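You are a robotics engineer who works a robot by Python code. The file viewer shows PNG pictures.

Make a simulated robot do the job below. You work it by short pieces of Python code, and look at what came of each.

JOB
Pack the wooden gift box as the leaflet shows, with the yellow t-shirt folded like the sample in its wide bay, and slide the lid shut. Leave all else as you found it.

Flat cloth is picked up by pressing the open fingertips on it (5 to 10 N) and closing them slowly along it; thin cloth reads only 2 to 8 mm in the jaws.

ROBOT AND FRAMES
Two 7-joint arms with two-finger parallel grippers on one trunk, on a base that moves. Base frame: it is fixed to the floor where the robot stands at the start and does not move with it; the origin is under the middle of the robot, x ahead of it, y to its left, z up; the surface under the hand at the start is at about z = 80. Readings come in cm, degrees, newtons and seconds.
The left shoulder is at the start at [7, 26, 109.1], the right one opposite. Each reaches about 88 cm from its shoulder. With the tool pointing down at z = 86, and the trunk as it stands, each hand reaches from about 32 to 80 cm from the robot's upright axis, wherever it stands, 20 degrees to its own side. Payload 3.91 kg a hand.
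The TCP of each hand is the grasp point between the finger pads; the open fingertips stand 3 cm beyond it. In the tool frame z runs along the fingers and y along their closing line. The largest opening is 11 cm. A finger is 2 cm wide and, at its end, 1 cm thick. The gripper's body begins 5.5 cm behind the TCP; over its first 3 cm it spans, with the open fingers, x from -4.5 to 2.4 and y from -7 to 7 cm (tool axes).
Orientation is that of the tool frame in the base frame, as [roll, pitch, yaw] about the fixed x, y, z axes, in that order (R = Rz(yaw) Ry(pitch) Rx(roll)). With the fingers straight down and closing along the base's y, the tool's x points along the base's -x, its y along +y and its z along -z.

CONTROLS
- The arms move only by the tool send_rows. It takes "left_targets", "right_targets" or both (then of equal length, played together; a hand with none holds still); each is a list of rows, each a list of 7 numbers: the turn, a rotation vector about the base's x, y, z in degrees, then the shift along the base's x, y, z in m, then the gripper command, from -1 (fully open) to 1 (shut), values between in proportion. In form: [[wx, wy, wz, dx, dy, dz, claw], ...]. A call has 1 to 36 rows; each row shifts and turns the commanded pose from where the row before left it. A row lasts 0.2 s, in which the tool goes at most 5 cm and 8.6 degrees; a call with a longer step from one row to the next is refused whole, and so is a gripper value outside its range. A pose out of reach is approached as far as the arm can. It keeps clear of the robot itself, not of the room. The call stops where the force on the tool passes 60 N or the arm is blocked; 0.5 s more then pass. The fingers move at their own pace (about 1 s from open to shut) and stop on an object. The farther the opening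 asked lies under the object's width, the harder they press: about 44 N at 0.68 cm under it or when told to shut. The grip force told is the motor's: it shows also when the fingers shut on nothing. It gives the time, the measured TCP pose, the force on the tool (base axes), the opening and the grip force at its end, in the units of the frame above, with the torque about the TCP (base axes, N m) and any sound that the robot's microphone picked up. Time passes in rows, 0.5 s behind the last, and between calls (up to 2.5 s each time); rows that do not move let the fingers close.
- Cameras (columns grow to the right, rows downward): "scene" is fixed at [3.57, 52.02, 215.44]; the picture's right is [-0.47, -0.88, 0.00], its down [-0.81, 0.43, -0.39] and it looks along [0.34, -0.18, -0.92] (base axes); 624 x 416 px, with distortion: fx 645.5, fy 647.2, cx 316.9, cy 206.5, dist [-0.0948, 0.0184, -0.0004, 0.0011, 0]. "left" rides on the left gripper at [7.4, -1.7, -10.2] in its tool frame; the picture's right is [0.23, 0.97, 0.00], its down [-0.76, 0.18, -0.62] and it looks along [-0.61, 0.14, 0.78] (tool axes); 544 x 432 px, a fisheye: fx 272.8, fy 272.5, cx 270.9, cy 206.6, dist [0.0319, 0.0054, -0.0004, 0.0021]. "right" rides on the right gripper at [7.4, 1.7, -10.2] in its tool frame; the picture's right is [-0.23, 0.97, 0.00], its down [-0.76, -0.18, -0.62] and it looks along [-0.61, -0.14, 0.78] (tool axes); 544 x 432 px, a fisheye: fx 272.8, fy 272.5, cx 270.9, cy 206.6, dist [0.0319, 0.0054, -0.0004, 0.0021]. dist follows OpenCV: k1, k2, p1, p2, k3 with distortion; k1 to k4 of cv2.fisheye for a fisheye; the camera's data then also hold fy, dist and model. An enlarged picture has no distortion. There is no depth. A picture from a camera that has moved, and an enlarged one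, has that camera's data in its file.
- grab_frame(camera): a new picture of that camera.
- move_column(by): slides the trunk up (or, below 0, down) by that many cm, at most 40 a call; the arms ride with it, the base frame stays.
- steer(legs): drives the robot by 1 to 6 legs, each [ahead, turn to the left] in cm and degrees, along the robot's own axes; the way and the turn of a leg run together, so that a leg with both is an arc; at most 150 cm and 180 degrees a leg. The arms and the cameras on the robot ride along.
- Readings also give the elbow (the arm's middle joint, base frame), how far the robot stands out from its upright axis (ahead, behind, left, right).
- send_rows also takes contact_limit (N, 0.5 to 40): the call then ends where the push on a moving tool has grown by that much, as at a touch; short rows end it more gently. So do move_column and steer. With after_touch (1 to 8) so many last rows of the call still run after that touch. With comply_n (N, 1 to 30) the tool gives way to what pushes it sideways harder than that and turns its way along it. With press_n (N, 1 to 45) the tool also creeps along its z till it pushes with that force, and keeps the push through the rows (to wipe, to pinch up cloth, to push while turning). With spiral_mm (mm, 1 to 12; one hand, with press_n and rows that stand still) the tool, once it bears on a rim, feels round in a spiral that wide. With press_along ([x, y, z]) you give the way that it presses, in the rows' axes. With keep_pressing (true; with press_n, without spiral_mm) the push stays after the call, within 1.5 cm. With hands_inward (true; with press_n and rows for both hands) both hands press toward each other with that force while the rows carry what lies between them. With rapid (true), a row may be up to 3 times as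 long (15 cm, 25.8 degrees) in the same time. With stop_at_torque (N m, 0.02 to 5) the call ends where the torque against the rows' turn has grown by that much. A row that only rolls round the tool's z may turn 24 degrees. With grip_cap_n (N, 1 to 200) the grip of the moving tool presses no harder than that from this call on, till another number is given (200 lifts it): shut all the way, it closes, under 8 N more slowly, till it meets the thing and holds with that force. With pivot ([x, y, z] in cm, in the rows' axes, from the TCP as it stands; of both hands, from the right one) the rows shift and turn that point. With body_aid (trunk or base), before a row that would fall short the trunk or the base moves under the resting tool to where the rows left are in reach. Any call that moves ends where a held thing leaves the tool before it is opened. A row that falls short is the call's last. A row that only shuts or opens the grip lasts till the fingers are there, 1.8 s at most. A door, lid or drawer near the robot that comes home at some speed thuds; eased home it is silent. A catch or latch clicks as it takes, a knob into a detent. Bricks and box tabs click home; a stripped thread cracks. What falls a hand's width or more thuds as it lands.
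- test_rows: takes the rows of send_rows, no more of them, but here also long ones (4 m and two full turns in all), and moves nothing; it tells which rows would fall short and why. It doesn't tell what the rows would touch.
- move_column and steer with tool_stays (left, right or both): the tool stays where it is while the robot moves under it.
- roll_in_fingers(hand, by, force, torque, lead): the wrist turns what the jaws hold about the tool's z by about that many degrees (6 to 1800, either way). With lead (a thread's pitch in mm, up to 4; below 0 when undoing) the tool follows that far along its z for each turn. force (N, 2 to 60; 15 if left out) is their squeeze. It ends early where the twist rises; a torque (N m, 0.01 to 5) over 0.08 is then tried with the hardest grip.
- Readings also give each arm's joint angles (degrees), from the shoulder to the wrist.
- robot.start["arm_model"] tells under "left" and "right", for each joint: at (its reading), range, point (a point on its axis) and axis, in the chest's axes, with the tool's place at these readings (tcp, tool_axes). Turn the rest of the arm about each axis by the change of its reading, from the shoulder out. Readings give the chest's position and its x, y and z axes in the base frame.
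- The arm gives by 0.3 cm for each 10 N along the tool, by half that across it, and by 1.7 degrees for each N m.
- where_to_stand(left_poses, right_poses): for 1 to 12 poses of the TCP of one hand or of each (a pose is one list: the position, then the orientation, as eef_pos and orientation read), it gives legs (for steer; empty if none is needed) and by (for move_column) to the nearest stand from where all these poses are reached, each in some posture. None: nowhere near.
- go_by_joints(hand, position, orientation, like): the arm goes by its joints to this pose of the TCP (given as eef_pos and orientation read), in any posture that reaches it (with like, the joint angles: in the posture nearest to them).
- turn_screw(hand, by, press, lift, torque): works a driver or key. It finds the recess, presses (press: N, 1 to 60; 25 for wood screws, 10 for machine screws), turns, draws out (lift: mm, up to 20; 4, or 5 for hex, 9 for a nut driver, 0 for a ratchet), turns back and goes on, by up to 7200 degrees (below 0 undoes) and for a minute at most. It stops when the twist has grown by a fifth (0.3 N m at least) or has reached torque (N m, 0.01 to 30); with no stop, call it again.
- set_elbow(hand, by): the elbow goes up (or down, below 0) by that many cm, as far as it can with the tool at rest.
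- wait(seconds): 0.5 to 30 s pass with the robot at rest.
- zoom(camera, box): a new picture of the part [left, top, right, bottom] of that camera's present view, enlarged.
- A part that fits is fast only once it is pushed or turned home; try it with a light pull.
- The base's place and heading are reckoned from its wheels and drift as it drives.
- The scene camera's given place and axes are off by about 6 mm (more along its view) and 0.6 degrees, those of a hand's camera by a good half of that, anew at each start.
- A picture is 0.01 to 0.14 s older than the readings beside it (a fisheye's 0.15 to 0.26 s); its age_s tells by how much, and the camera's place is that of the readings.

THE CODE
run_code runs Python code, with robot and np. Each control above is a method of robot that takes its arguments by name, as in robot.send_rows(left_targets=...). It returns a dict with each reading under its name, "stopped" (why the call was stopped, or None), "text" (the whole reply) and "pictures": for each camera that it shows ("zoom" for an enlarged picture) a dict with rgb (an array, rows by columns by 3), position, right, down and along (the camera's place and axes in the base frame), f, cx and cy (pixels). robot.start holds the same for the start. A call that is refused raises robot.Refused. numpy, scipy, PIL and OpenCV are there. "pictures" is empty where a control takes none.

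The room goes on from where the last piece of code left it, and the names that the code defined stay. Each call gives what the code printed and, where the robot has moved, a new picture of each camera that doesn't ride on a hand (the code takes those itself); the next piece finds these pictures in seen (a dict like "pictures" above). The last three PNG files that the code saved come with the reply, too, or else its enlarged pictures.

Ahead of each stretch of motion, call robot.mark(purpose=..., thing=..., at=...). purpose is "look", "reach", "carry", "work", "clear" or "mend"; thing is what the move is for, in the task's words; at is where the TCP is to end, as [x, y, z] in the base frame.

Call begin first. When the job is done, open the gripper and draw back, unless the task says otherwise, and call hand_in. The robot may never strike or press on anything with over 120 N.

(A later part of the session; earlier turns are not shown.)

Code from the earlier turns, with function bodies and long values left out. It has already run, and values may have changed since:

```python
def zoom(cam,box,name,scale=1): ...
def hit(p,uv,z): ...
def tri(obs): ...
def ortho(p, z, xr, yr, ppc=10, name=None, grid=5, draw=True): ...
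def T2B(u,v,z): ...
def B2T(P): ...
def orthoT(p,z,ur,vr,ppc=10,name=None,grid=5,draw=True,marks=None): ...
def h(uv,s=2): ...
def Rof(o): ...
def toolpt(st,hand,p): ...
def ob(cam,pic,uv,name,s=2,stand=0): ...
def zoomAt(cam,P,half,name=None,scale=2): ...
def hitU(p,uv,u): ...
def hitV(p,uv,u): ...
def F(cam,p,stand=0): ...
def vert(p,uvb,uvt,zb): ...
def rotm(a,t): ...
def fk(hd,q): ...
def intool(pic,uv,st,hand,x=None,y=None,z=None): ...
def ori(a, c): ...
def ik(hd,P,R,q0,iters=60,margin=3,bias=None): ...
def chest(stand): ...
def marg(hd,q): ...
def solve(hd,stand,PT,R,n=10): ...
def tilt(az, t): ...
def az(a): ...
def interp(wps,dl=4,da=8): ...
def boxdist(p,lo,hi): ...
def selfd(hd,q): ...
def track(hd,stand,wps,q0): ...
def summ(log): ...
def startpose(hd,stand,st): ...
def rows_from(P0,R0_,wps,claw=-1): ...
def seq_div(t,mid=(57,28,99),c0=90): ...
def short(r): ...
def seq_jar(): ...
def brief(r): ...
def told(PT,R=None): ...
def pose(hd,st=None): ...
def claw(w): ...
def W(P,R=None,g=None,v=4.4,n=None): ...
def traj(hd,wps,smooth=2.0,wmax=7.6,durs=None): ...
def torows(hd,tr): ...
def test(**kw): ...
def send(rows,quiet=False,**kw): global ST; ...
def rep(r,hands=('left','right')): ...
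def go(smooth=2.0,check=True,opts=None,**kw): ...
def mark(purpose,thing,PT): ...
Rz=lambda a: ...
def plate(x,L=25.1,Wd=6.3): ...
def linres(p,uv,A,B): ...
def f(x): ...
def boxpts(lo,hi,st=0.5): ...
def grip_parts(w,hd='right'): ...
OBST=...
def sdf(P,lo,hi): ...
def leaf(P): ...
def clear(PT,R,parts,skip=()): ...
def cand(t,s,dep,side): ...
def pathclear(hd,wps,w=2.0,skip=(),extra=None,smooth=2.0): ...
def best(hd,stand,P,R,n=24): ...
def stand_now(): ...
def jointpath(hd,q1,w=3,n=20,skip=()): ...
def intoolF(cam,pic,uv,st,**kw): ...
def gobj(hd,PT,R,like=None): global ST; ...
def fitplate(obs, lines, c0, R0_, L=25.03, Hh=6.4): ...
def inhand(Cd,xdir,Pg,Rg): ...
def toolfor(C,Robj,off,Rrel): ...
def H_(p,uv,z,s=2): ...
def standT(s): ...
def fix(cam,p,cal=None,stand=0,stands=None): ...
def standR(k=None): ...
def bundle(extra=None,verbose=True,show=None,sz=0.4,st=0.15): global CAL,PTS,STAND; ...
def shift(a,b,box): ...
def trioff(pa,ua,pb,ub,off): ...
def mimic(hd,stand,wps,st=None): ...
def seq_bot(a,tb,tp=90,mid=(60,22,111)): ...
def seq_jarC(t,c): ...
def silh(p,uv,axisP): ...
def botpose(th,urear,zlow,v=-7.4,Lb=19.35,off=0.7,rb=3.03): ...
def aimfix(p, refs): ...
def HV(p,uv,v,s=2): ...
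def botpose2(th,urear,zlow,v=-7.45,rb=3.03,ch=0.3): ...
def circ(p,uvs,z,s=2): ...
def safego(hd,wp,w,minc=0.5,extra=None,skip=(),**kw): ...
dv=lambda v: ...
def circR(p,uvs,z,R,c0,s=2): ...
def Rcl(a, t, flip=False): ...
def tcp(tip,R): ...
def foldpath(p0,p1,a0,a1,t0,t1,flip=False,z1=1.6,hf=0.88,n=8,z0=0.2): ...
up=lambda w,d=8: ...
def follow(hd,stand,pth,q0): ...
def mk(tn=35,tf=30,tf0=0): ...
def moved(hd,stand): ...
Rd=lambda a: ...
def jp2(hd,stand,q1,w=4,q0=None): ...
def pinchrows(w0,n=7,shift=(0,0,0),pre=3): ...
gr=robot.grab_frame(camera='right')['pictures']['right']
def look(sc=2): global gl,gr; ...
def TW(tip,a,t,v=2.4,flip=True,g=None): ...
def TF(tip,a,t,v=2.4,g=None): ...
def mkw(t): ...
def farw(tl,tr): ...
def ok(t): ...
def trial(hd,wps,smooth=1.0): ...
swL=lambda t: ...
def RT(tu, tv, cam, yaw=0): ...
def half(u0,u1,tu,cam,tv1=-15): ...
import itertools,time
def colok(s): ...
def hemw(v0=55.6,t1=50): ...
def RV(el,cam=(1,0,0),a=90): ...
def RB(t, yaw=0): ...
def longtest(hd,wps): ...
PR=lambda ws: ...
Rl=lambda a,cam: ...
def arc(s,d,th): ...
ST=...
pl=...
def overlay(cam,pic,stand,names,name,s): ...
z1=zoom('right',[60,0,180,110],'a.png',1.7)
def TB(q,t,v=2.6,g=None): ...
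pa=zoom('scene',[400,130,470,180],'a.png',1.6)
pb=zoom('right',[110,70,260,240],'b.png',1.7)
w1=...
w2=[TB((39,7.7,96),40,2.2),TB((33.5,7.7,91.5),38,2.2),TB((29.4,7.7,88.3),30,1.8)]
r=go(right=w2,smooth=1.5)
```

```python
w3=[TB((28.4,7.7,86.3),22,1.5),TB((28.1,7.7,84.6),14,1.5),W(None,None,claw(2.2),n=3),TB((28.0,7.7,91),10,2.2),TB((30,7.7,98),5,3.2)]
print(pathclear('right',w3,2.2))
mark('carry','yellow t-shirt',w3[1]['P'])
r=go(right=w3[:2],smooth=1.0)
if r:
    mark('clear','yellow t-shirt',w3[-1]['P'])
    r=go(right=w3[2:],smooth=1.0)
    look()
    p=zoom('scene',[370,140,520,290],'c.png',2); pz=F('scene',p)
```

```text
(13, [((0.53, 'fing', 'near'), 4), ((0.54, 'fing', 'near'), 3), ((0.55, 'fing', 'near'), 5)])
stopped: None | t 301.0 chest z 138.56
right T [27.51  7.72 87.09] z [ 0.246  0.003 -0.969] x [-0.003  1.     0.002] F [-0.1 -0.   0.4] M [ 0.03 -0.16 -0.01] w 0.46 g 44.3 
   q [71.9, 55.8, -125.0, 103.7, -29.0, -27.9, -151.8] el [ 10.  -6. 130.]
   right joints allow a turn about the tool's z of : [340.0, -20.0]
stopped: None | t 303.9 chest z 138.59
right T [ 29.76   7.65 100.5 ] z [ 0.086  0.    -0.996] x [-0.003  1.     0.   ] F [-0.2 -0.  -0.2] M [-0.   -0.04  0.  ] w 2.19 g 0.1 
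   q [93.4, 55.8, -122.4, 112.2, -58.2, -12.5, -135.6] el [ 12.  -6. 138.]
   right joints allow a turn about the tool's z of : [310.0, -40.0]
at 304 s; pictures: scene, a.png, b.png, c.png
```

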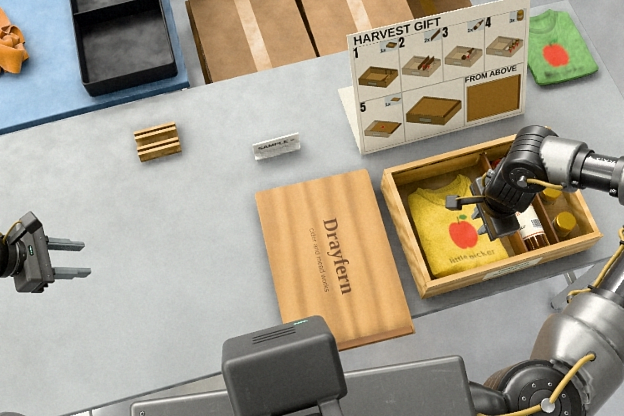

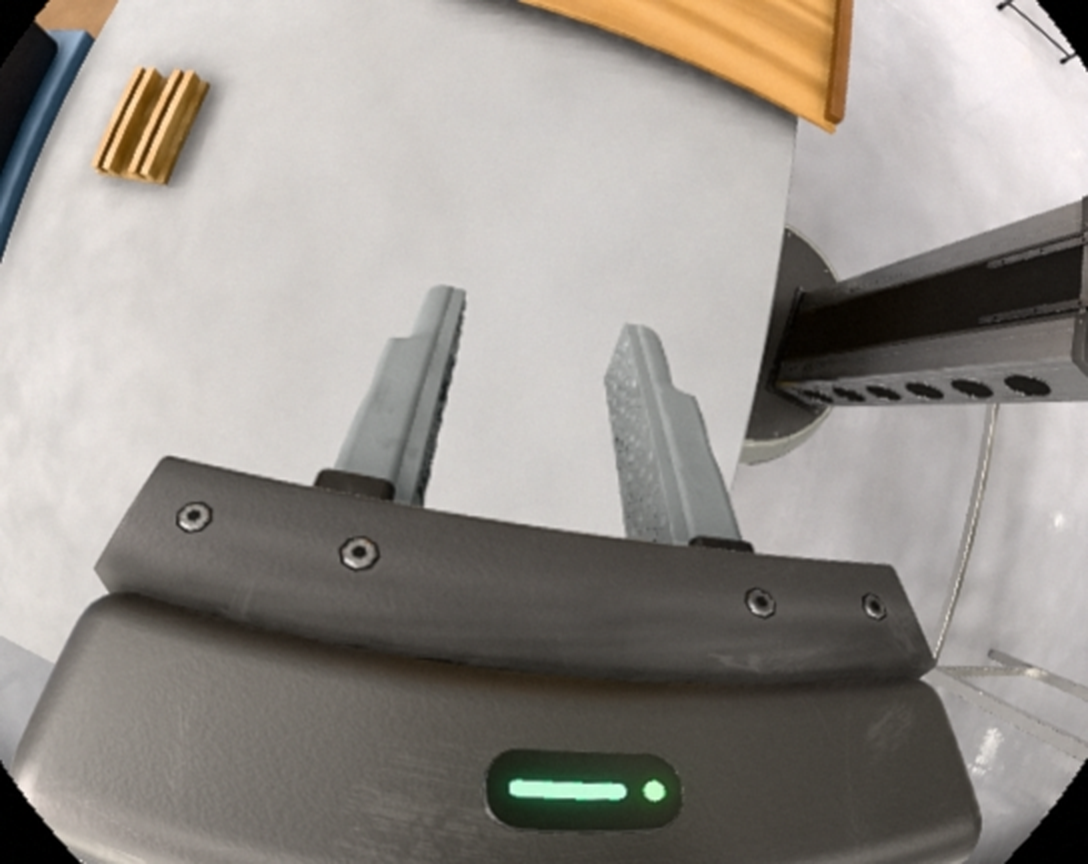

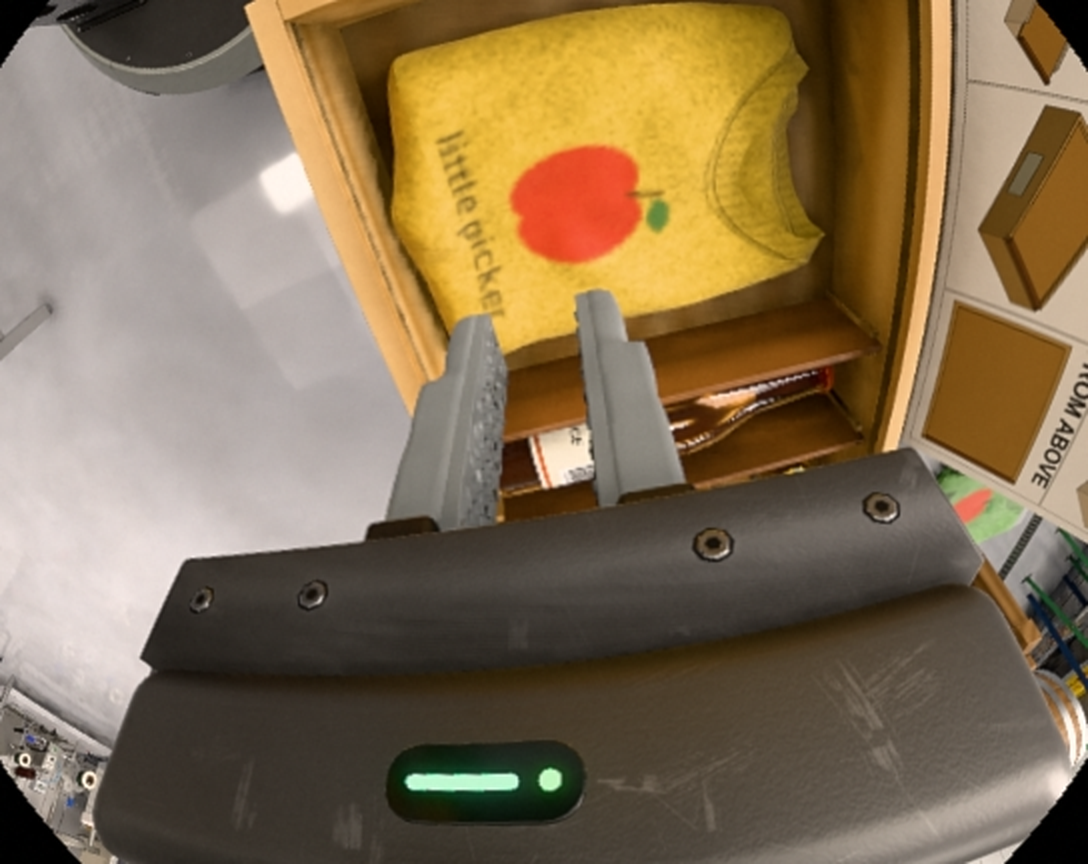

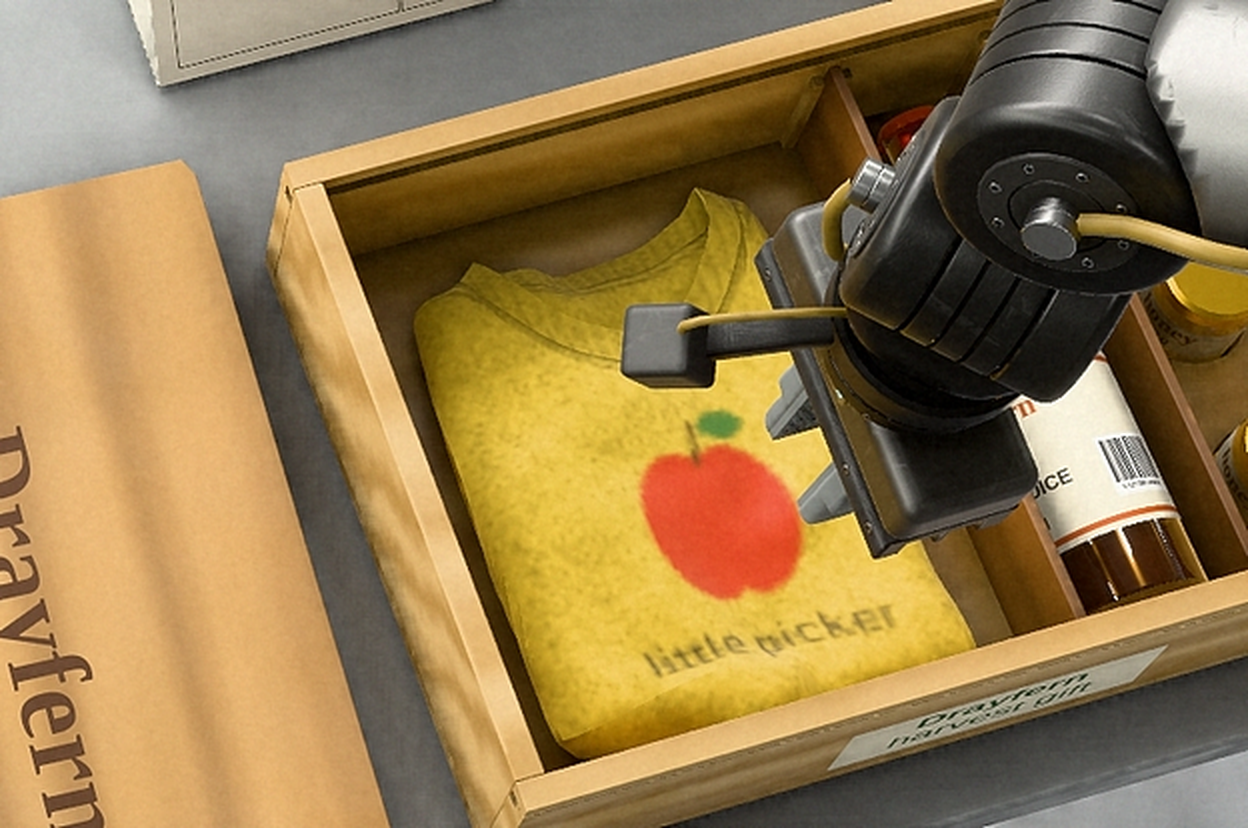

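```python
gR=F('right',gr,5)
for nm,us,ur in (('stem top',(688,424),(658,192)),('stem base',(697,462),(628,196)),('leaf',(719,424),(657,215)),('collar L',(472,265),(808,67)),('collar R',(697,189),(823,235)),('text l',(648,660),(452,135)),('apple dent',(748,590),(515,213)),('corner NL',(565,742),(402,60))):
    P,e=tri([(pz,h(us,2)),(gR,h(ur,2))]); print(nm,B2T(P).round(1),e)
pa=zoom('right',[180,0,430,200],'b.png',1.7)
orthoT(F('right',pa,5),83.5,(20,52),(-8,22),28,'a.png')
```

```text
stem top [37.4  6.3 83.1] [0.09 0.09]
stem base [35.8  6.5 82.9] [0.15 0.15]
leaf [37.3  5.  82.7] [0.12 0.12]
collar L [47.3 11.8 81.7] [0.18 0.18]
collar R [46.8  2.5 84.1] [0.09 0.09]
text l [28.1 11.9 84.6] [0.13 0.13]
apple dent [29.9  7.1 84.1] [0.03 0.03]
corner NL [26.5 15.8 82.6] [0.1 0.1]
at 304 s; pictures: b.png, a.png
```

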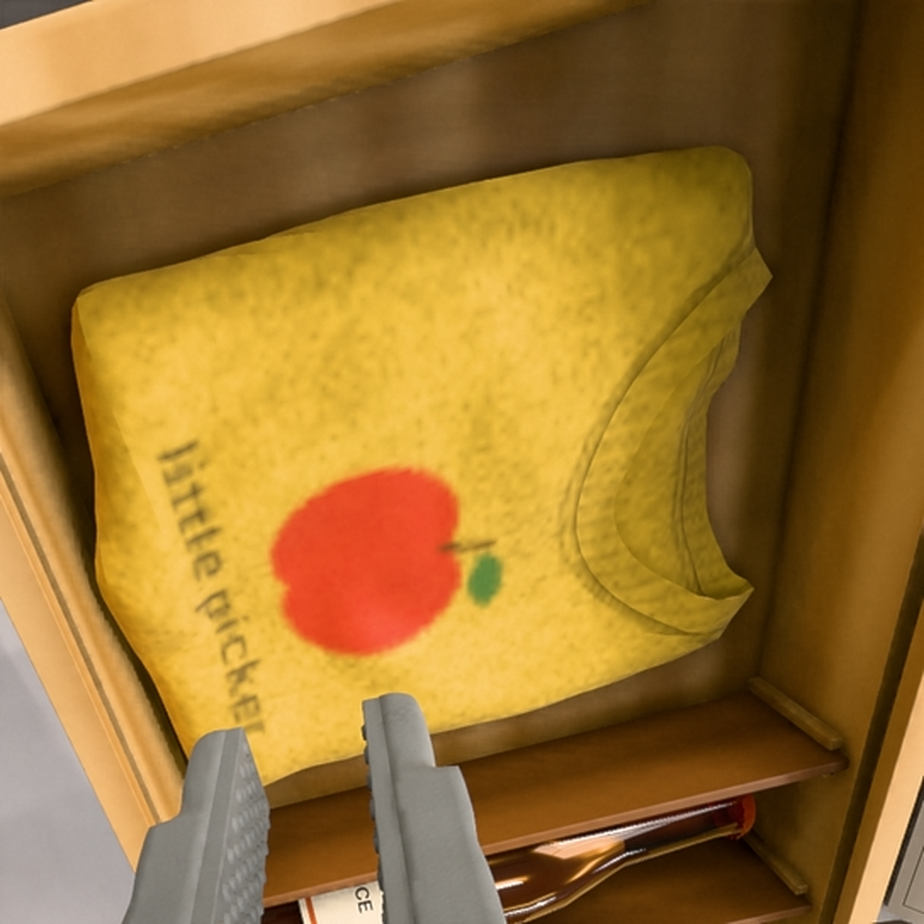

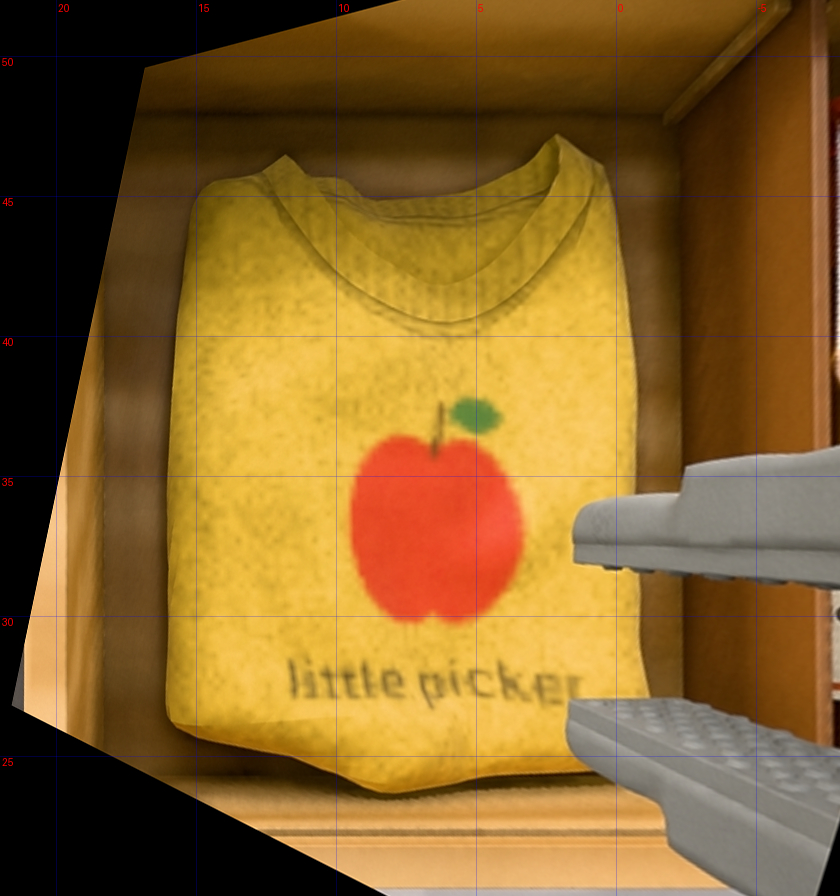

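```python
w=[W((35,7.5,96),Rd(45),claw(8),v=3),W((41,7.2,91),Rd(0),v=3),W((41.5,7.2,84.9),Rd(0),v=1.8),W((41.5,7.2,88.8),Rd(0),v=2),W((28,7.5,89.3),Rd(0),v=3.2),W((27.6,7.5,84.7),Rd(0),v=1.8),W((28,7.5,96),Rd(0),v=3)]
OBST['shirt']=((24,-1,81),(47,16,82))
print(pathclear('right',w,8,smooth=1.0,skip=('shirt','floor'))); print(trial('right',w)[:200])
tr,_=traj('right',w,1.0); print([P.round(1).tolist() for P,R,g in tr])
```

```text
(30, [((1.71, 'body', 'near'), 25), ((1.79, 'body', 'near'), 26), ((2.91, 'fing', 'table'), 16)])
every row is in reach
[[30.2, 7.6, 100.1], [31.1, 7.6, 99.4], [31.9, 7.6, 98.7], [32.8, 7.6, 97.9], [33.6, 7.5, 97.2], [34.5, 7.5, 96.5], [35.3, 7.5, 95.7], [36.3, 7.4, 94.9], [37.3, 7.4, 94.1], [38.2, 7.3, 93.3], [39.2, 7.3, 92.5], [40.2, 7.2, 91.7], [41.0, 7.2, 90.7], [41.2, 7.2, 89.0], [41.3, 7.2, 87.3], [41.4, 7.2, 85.7], [41.5, 7.2, 86.0], [41.5, 7.2, 87.8], [40.0, 7.2, 88.9], [36.9, 7.3, 89.0], [33.9, 7.4, 89.1], [30.9, 7.4, 89.2], [28.3, 7.5, 89.0], [27.8, 7.5, 87.5], [27.7, 7.5, 85.8], [27.6, 7.5, 85.8], [27.7, 7.5, 88.7], [27.8, 7.5, 91.6], [27.9, 7.5, 94.5], [28.0, 7.5, 96.0]]
at 304 s; pictures: scene
```

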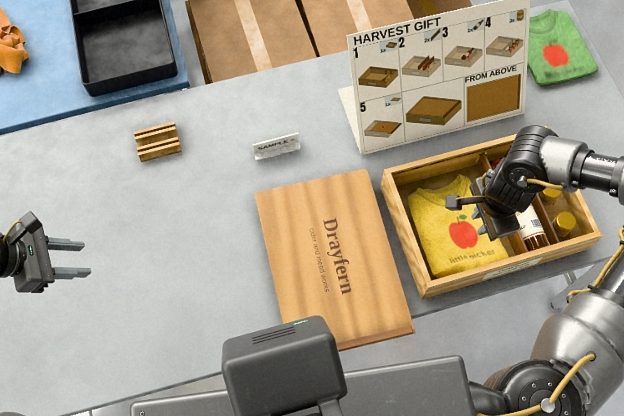

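```python
mark('work','yellow t-shirt, pat flat',(41.5,7.2,85.2))
r=go(right=[W((35,7.5,96),Rd(45),claw(8),v=3),W((41.3,7.2,91),Rd(0),v=3),W((41.5,7.2,87.2),Rd(0),v=2.2)],smooth=1.2)
r=go(right=[W((41.5,7.2,85.0),v=0.6)],smooth=1.0,opts=dict(contact_limit=5))
mark('work','yellow t-shirt, pat flat',(27.8,7.5,85))
r=go(right=[W((41.5,7.2,88.8),v=2),W((28,7.5,89.5),v=3.2),W((27.8,7.5,87.0),v=2)],smooth=1.0)
r=go(right=[W((27.8,7.5,84.8),v=0.6)],smooth=1.0,opts=dict(contact_limit=5))
mark('clear','yellow t-shirt',(26,9,100))
r=go(right=[W((27.8,7.5,93),v=3),W((26,9,100),v=3)],smooth=1.2)
look()
p=zoom('scene',[370,140,520,290],'c.png',2); pz=F('scene',p)
```

```text
stopped: None | t 307.3 chest z 138.53
right T [41.53  7.26 87.18] z [ 0.003  0.002 -1.   ] x [ 1.    -0.     0.003] F [ 0.1 -0.3 -0.1] M [ 0.03 -0.01 -0.01] w 7.94 g 0.1 
   q [71.6, 33.5, -111.2, 60.9, -55.1, 0.8, -67.6] el [ 21.   4. 127.]
   right joints allow a turn about the tool's z of : [360.0, -120.0]
stopped: None | t 308.7 chest z 138.53
right T [41.5   7.19 85.15] z [ 0.005  0.004 -1.   ] x [ 1.    -0.     0.005] F [-0.4 -0.6  3.4] M [ 0.02 -0.06  0.01] w 7.94 g 0.0 
   q [69.3, 31.7, -111.7, 56.5, -53.0, 1.9, -69.3] el [ 21.   5. 126.]
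   right joints allow a turn about the tool's z of : [360.0, -120.0]
stopped: None | t 311.0 chest z 138.6
right T [27.78  7.49 86.84] z [ 0.005  0.002 -1.   ] x [ 1.    -0.     0.005] F [-0.1 -0.3 -0.1] M [ 0.03 -0.02  0.  ] w 7.94 g 0.1 
   q [68.1, 51.0, -111.7, 94.0, -51.7, -16.3, -58.2] el [ 12.  -4. 128.]
   right joints allow a turn about the tool's z of : [240.0, -120.0]
stopped: None | t 312.3 chest z 138.61
right T [27.78  7.54 84.97] z [ 0.005  0.004 -1.   ] x [ 1.    -0.     0.005] F [-0.6 -0.7  4.1] M [ 0.08 -0.05 -0.01] w 7.94 g 0.5 
   q [65.8, 49.7, -111.8, 90.9, -49.3, -16.1, -59.9] el [ 13.  -3. 127.]
   right joints allow a turn about the tool's z of : [250.0, -120.0]
stopped: None | t 314.2 chest z 138.49
right T [25.96  8.96 99.8 ] z [ 0.005  0.002 -1.   ] x [ 1.    -0.     0.005] F [-0.2 -0.2 -0.1] M [ 0.03 -0.05  0.  ] w 7.94 g 0.2 
   q [83.3, 58.3, -108.7, 116.3, -69.3, -14.0, -42.2] el [ 10.  -7. 135.]
   right joints allow a turn about the tool's z of : [210.0, -130.0]
at 314 s; pictures: scene, a.png, b.png, c.png
```

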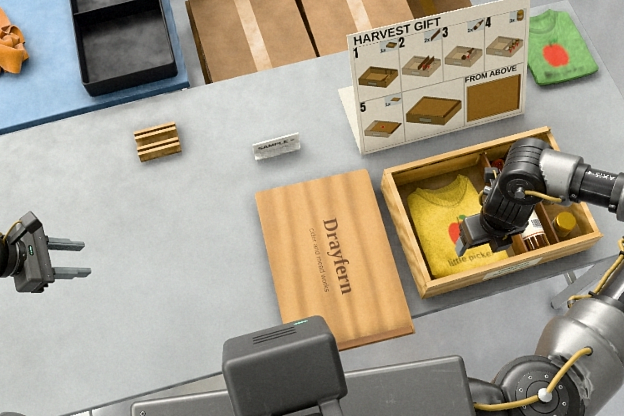

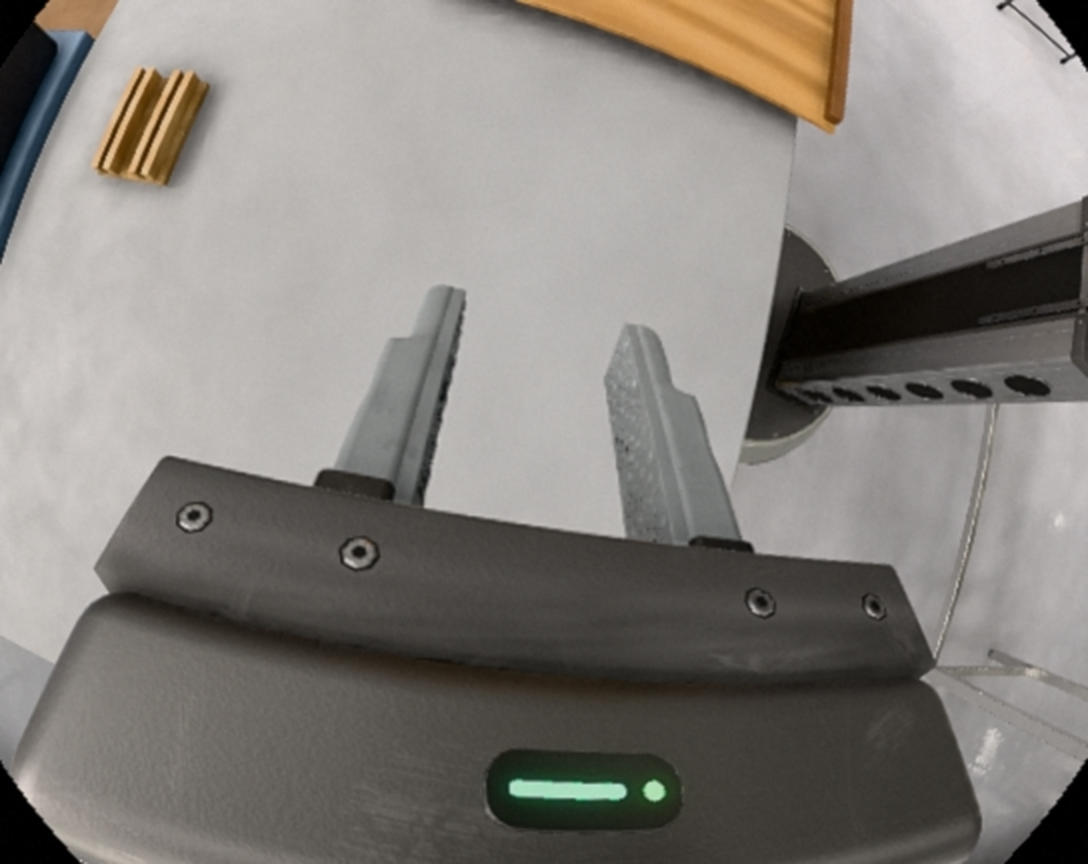

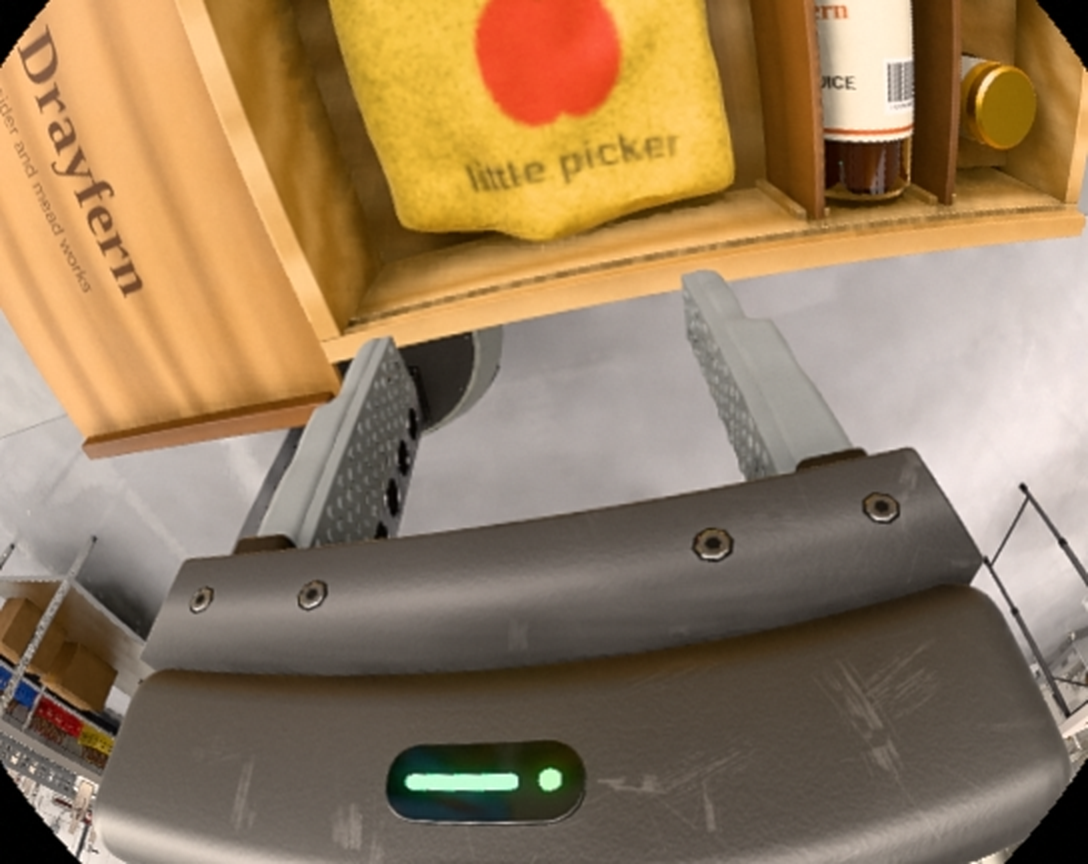

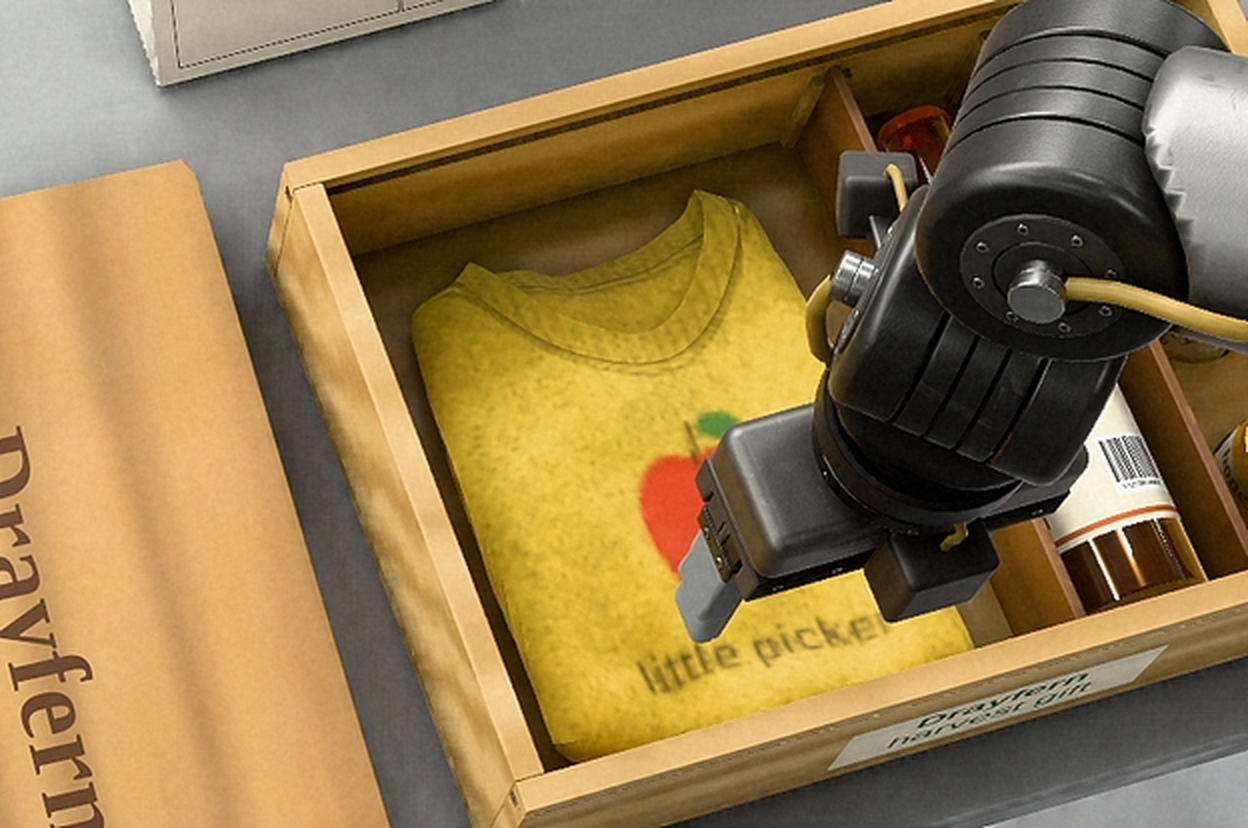

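```python
gR=F('right',gr,5)
P,e=tri([(pz,h((643,675),2)),(gR,h((474,178),2))]); print('text l',B2T(P).round(1),e)
la=zoom('right',[20,170,190,250],'a.png',1.7)
lb=zoom('scene',[320,290,440,370],'b.png',1.7)
lc=zoom('scene',[355,70,530,150],'c.png',2)
```

```text
text l [27.9 12.  83.3] [0.08 0.08]
at 314 s; pictures: a.png, b.png, c.png
```

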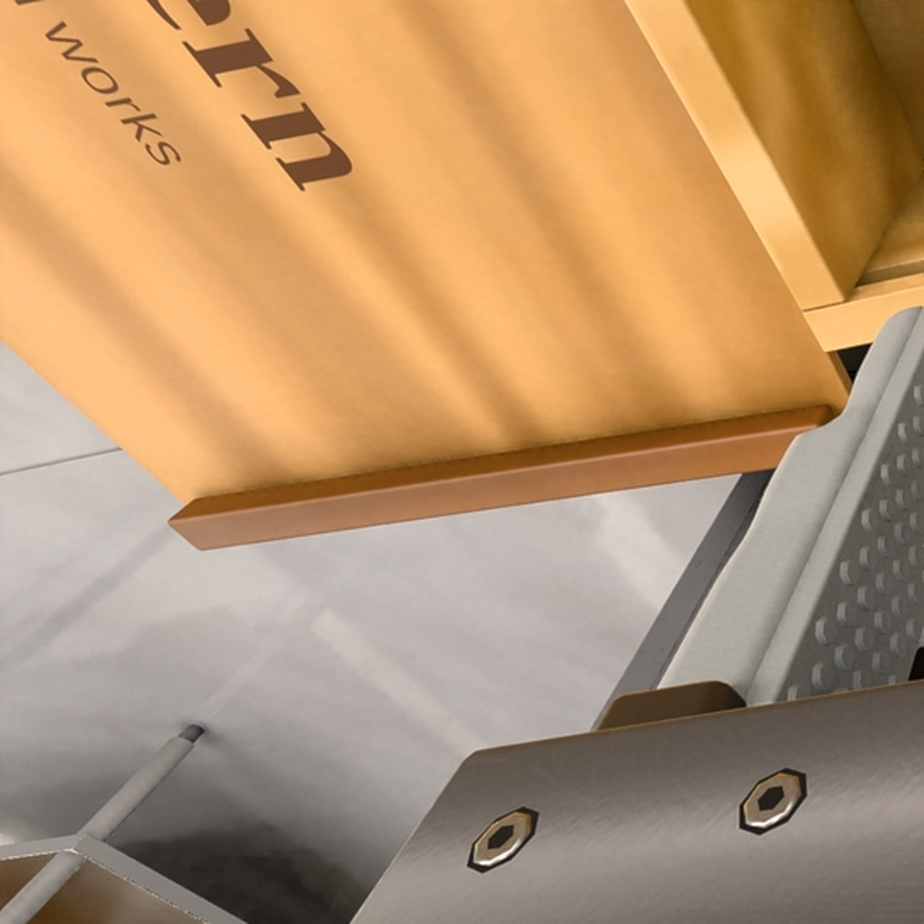

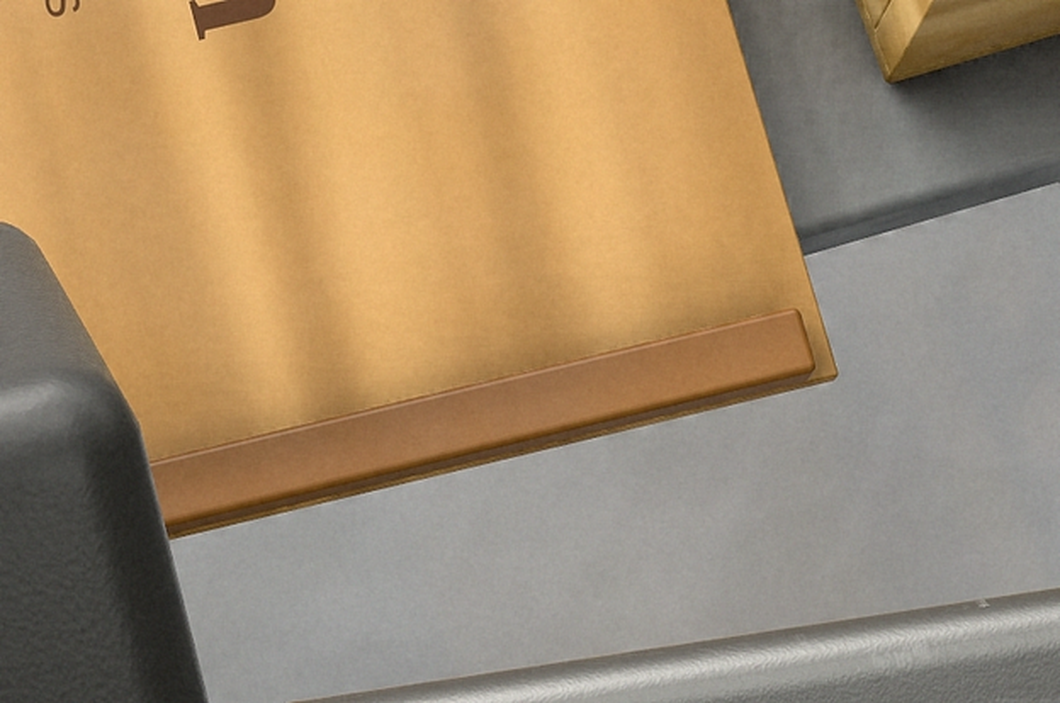

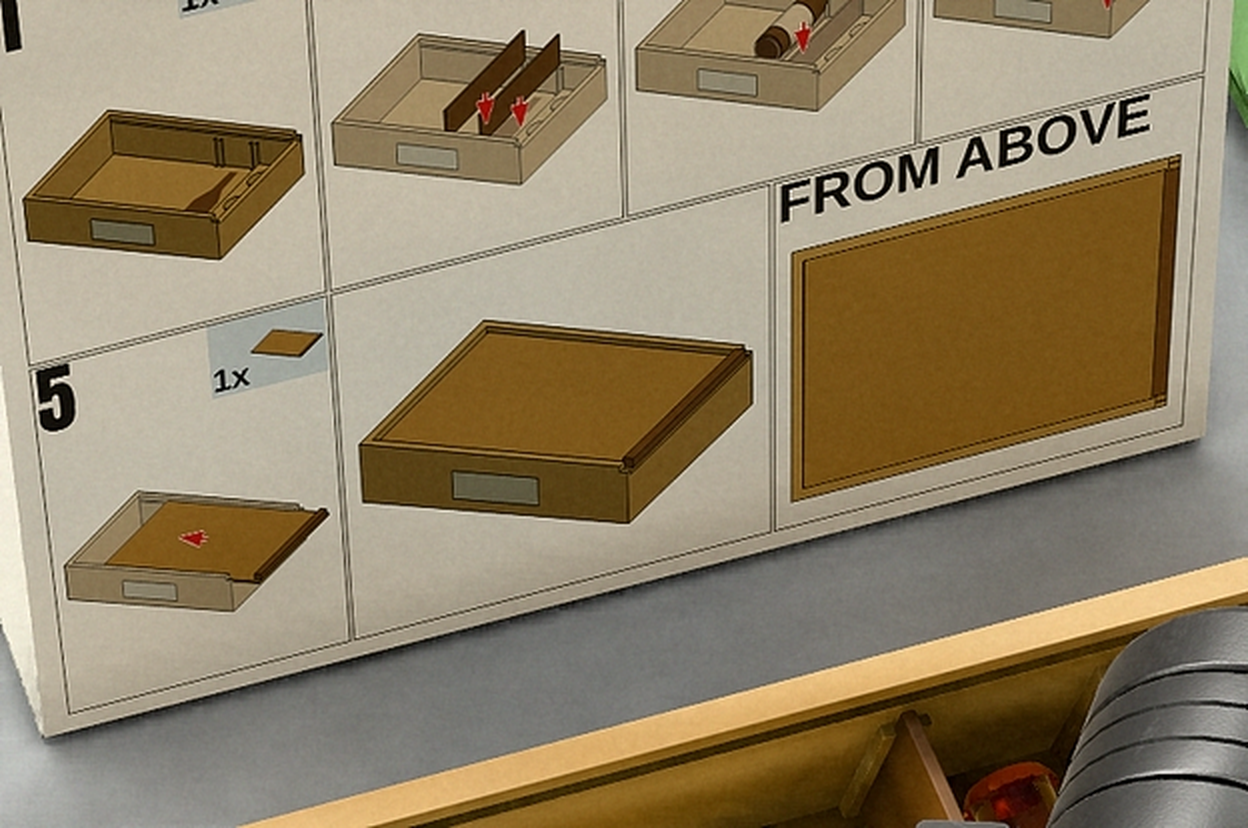

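```python
LA=F('right',la,5); LB=F('scene',lb); Z1=F('right',z1,5); PL_=F('left',pl,5)
for nm,o in (('barR top front',[(LB,h((799,309),1.7)),(Z1,h((290,310),1.7))]),('barR top back',[(LB,h((813,371),1.7)),(Z1,h((247,320),1.7))]),('lidNR',[(LB,h((836,376),1.7)),(Z1,h((299,357),1.7))])):
    P,e=tri(o); print(nm,B2T(P).round(2),e)
ld=zoom('left',[380,20,450,80],'a.png',1.7); LD=F('left',ld,5)
le=zoom('scene',[245,160,385,210],'b.png',1.9); LE=F('scene',le)
for uv in ((168,522),(201,549)): print([B2T(hit(LA,h(uv,1.7),zz)).round(2) for zz in (83.6,83.9)])
print(B2T(hit(LA,h((200,498),1.7),82.75)).round(2))
```

```text
barR top front [17.23 24.64 84.21] [0.01 0.01]
barR top back [15.78 24.79 84.05] [0.01 0.01]
lidNR [15.72 24.06 82.79] [0. 0.]
[array([18.18, 50.96, 83.6 ]), array([18.35, 50.46, 83.9 ])]
[array([16.75, 50.96, 83.6 ]), array([16.93, 50.47, 83.9 ])]
[18.43 50.1  82.75]
at 314 s; pictures: a.png, b.png
```

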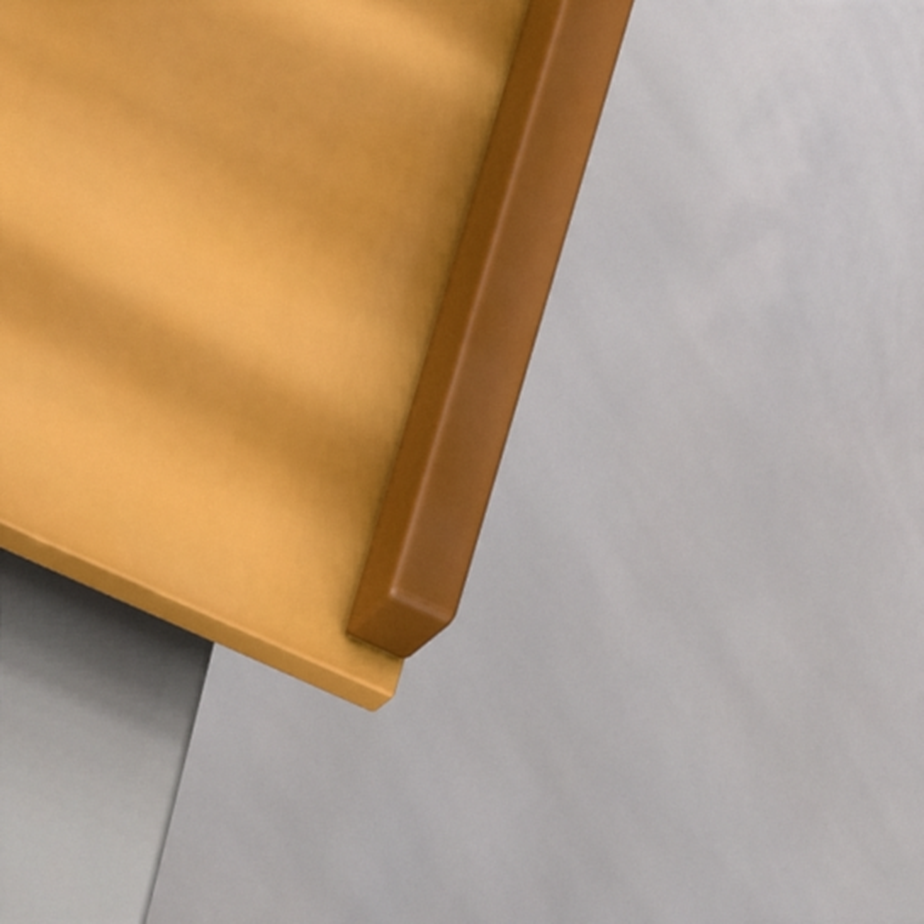

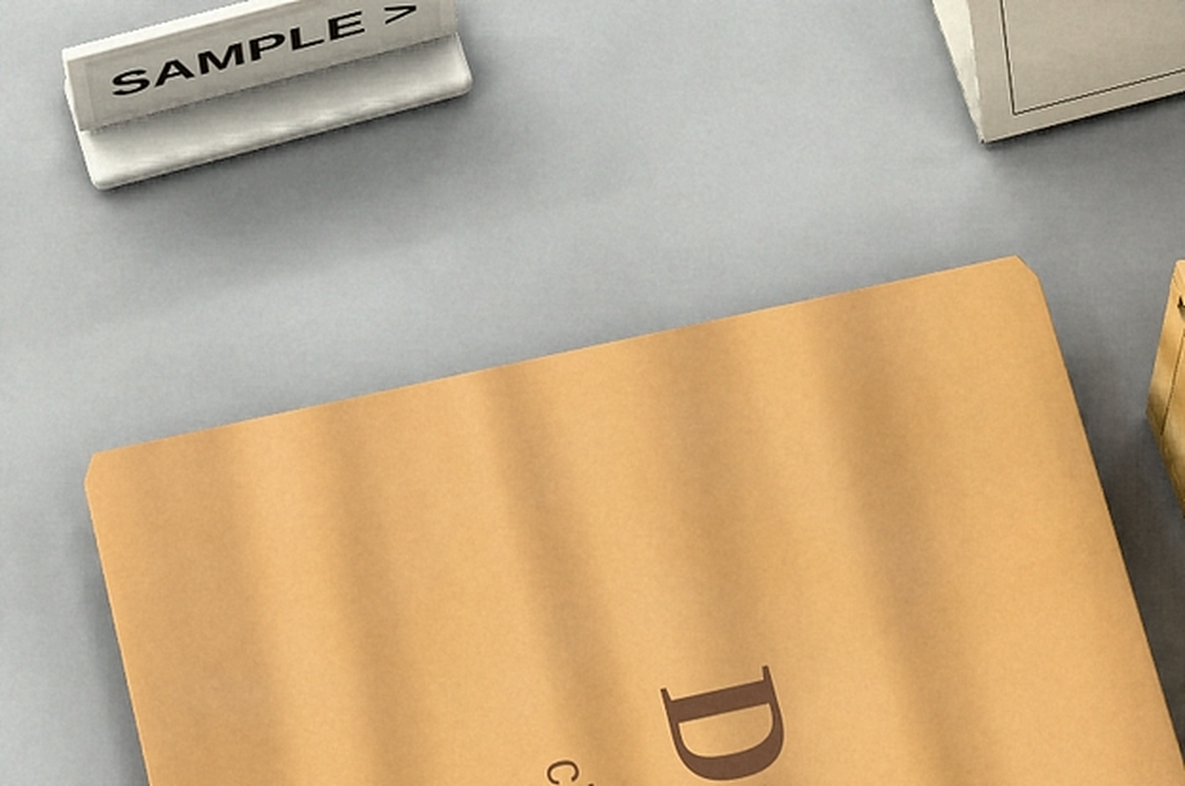

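```python
for uv in ((95,453),(85,483),(1018,255),(1040,280)): print('lead',B2T(hit(LE,h(uv,1.9),82.75)).round(2))
for nm,o in (('barL top front',[(LD,h((393,596),1.7)),(LA,h((168,522),1.7))]),('barL top back',[(LD,h((457,617),1.7)),(LA,h((201,549),1.7))]),('barL base front',[(LD,h((347,634),1.7)),(LA,h((200,498),1.7))])):
    P,e=tri(o); print(nm,B2T(P).round(2),e)
Pt=B2T(hit(LD,h((393,694),1.7),82.75)); print('NL top',Pt.round(2), 'NL bottom',hitV(LD,h((373,712),1.7),Pt[1]))
s_=stand_now(); print(s_)
def RL_(a,cam,pitch=0): # hand level (pitch down deg), pointing to azimuth a; cam=+1: camera on its left
    return ori((np.cos(np.radians(a))*np.cos(np.radians(pitch)),np.sin(np.radians(a))*np.cos(np.radians(pitch)),-np.sin(np.radians(pitch))),az(a+90*cam))
for cam in (1,-1):
    print('pick',cam,[(m,[int(x) for x in q],[int(x) for x in el]) for m,q,el in solve('right',s_,np.array([18.3,37,83.2]),RL_(-3,cam),20)[:2]])
```

```text
lead [56.11 47.8  82.75]
lead [55.33 48.28 82.75]
lead [54.76 22.29 82.75]
lead [53.87 21.96 82.75]
barL top front [18.51 49.86 84.3 ] [0.06 0.06]
barL top back [17.1  49.84 84.33] [0.09 0.09]
barL base front [18.48 49.78 82.99] [0.08 0.08]
NL top [16.9  50.39 82.75] NL bottom [25.59480615 46.56752267 82.14699114]
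(np.float64(-8.566333326656027), np.float64(53.36649692091258), np.float64(-8.322267063435664), 138.49)
pick 1 [(29, [-21, 8, -51, 74, 55, 32, 110], [-18, 26, 103]), (27, [-27, 4, -37, 78, 37, 37, 99], [-20, 28, 104])]
pick -1 [(28, [-21, 8, -52, 74, 56, 31, -70], [-18, 26, 103]), (25, [-20, 8, -55, 73, 59, 30, -68], [-17, 25, 102])]
at 314 s; pictures: none, as the robot has not moved
```

```python
ins=lambda cam:[(np.array([36.47,v,zz]),RL_(90,cam)) for v,zz in ((-60,95),(-58.5,89),(-45,88.8),(-33,88.8),(-22.5,88.8))]
t0=time.time()
for cam in (1,-1):
  q0=[10,30,-50,80,0,0,100] if cam==1 else [10,30,-50,80,0,0,-80]
  for s in ((-5,-10,0,128),(-5,-25,0,128),(-5,-40,0,128),(0,-25,0,120),(-5,-25,25,128),(-5,-40,25,128),(-5,-40,25,138),(-8,-55,25,128),(-8,-40,50,128),(-8,-55,50,128),(-8,-70,50,128)):
    b=solve('right',s,*ins(cam)[1],10)
    if not b: print(cam,s,'none'); continue
    o=follow('right',s,ins(cam),b[0][1]); print(cam,s,np.round(o[1]).astype(int),o[2][1].astype(int),o[2][-1].astype(int),b[0][2])
print(time.time()-t0)
```

```text
1 (-5, -10, 0, 128) [12  9 37 47 46] [ 46  57 -97  41 -14 106 117] [ 23  41 -52  90 -38  41 113] [19.0, -66.0, 112.0]
1 (-5, -25, 0, 128) [36 37 38 41 42] [ 35  57 -68  70 -47  74  98] [ 22  22 -49  88 -42  24 111] [16.0, -81.0, 110.0]
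1 (-5, -40, 0, 128) [45 48 47 41 27] [ 25  48 -56  88 -36  50 113] [ 27   4 -57  75 -35  17 108] [16.0, -93.0, 106.0]
1 (0, -25, 0, 120) [36 35 35 31 33] [ 11  66 -33  94 -49  63 109] [ 16  25 -42 111 -44  10 122] [13.0, -85.0, 104.0]
1 (-5, -25, 25, 128) [ 3 24 39 38 37] [-42  69 -17  83  11  79 129] [ -3  44 -36 107 -17  24 116] [21.0, -80.0, 115.0]
1 (-5, -40, 25, 128) [34 43 37 38 46] [-16  71 -46 101  16  53 128] [ 12  27 -48  98 -15  11 115] [26.0, -93.0, 113.0]
1 (-5, -40, 25, 138) [41 42 43 45 37] [-14  49 -22  75 -42  60  90] [  7  14 -32  74 -35  24  93] [21.0, -87.0, 112.0]
1 (-8, -55, 25, 128) [30 41 45 36 25] [-10  40 -13 103 -38  31 111] [ 21   2 -37  72 -30   9 101] [18.0, -99.0, 99.0]
1 (-8, -40, 50, 128) [-1  7 30 33 35] [-59  62 -28  90  62  61 149] [ -6  50 -47 109  19  15 123] [33.0, -83.0, 115.0]
1 (-8, -55, 50, 128) [25 32 33 37 47] [-28  69 -56 107  52  38 133] [ 11  32 -47  97   7   6 121] [37.0, -94.0, 113.0]
1 (-8, -70, 50, 128) [21 33 40 49 37] [ -1  60 -67 111  38  19 127] [ 26  14 -46  72   1   8 118] [43.0, -100.0, 107.0]
-1 (-5, -10, 0, 128) [13  9 37 56 52] [ 41  57 -89  42   3 106 -46] [ 37  46 -82  92  -8  44 -52] [18.0, -66.0, 111.0]
-1 (-5, -25, 0, 128) [42 40 52 51 52] [ 44  60 -97  75  14  75 -39] [ 38  29 -84  90  -6  29 -52] [17.0, -82.0, 112.0]
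-1 (-5, -40, 0, 128) [43 44 48 42 29] [ 24  47 -51  87 -40  49 -69] [ 29   6 -64  76 -28  19 -67] [15.0, -91.0, 103.0]
-1 (0, -25, 0, 120) [41 47 34 30 32] [ 25  73 -62  97 -20  67 -56] [ 27  33 -63 112 -23  13 -53] [14.0, -87.0, 109.0]
-1 (-5, -25, 25, 128) [18 34 46 38 37] [-29  71 -42  78  50  77 -24] [ 12  52 -65 107   7  24 -56] [23.0, -80.0, 114.0]
-1 (-5, -40, 25, 128) [35 44 37 38 45] [  5  73 -78 100  34  51 -44] [ 24  33 -71  99   5  12 -56] [30.0, -91.0, 115.0]
-1 (-5, -40, 25, 138) [53 53 59 60 48] [ -2  58 -66  78  24  62 -49] [ 20  25 -72  76   6  28 -60] [26.0, -88.0, 116.0]
-1 (-8, -55, 25, 128) [30 40 44 50 35] [ 20  60 -78 104  19  33 -48] [ 34  12 -72  75   3  13 -53] [31.0, -100.0, 109.0]
-1 (-8, -40, 50, 128) [ 6 10 23 34 36] [-56  32  36  91 -60  61 -93] [-19  17   8 108 -40  12 -75] [17.0, -83.0, 108.0]
-1 (-8, -55, 50, 128) [24 30 33 38 48] [-25  70 -61 107  54  37 -47] [ 16  36 -59  96  17   5 -55] [38.0, -94.0, 113.0]
-1 (-8, -70, 50, 128) [22 33 40 54 41] [  4  61 -75 111  43  18 -51] [ 33  18 -66  72  16   6 -49] [44.0, -98.0, 108.0]
2.8394036293029785
at 314 s; pictures: none, as the robot has not moved
```

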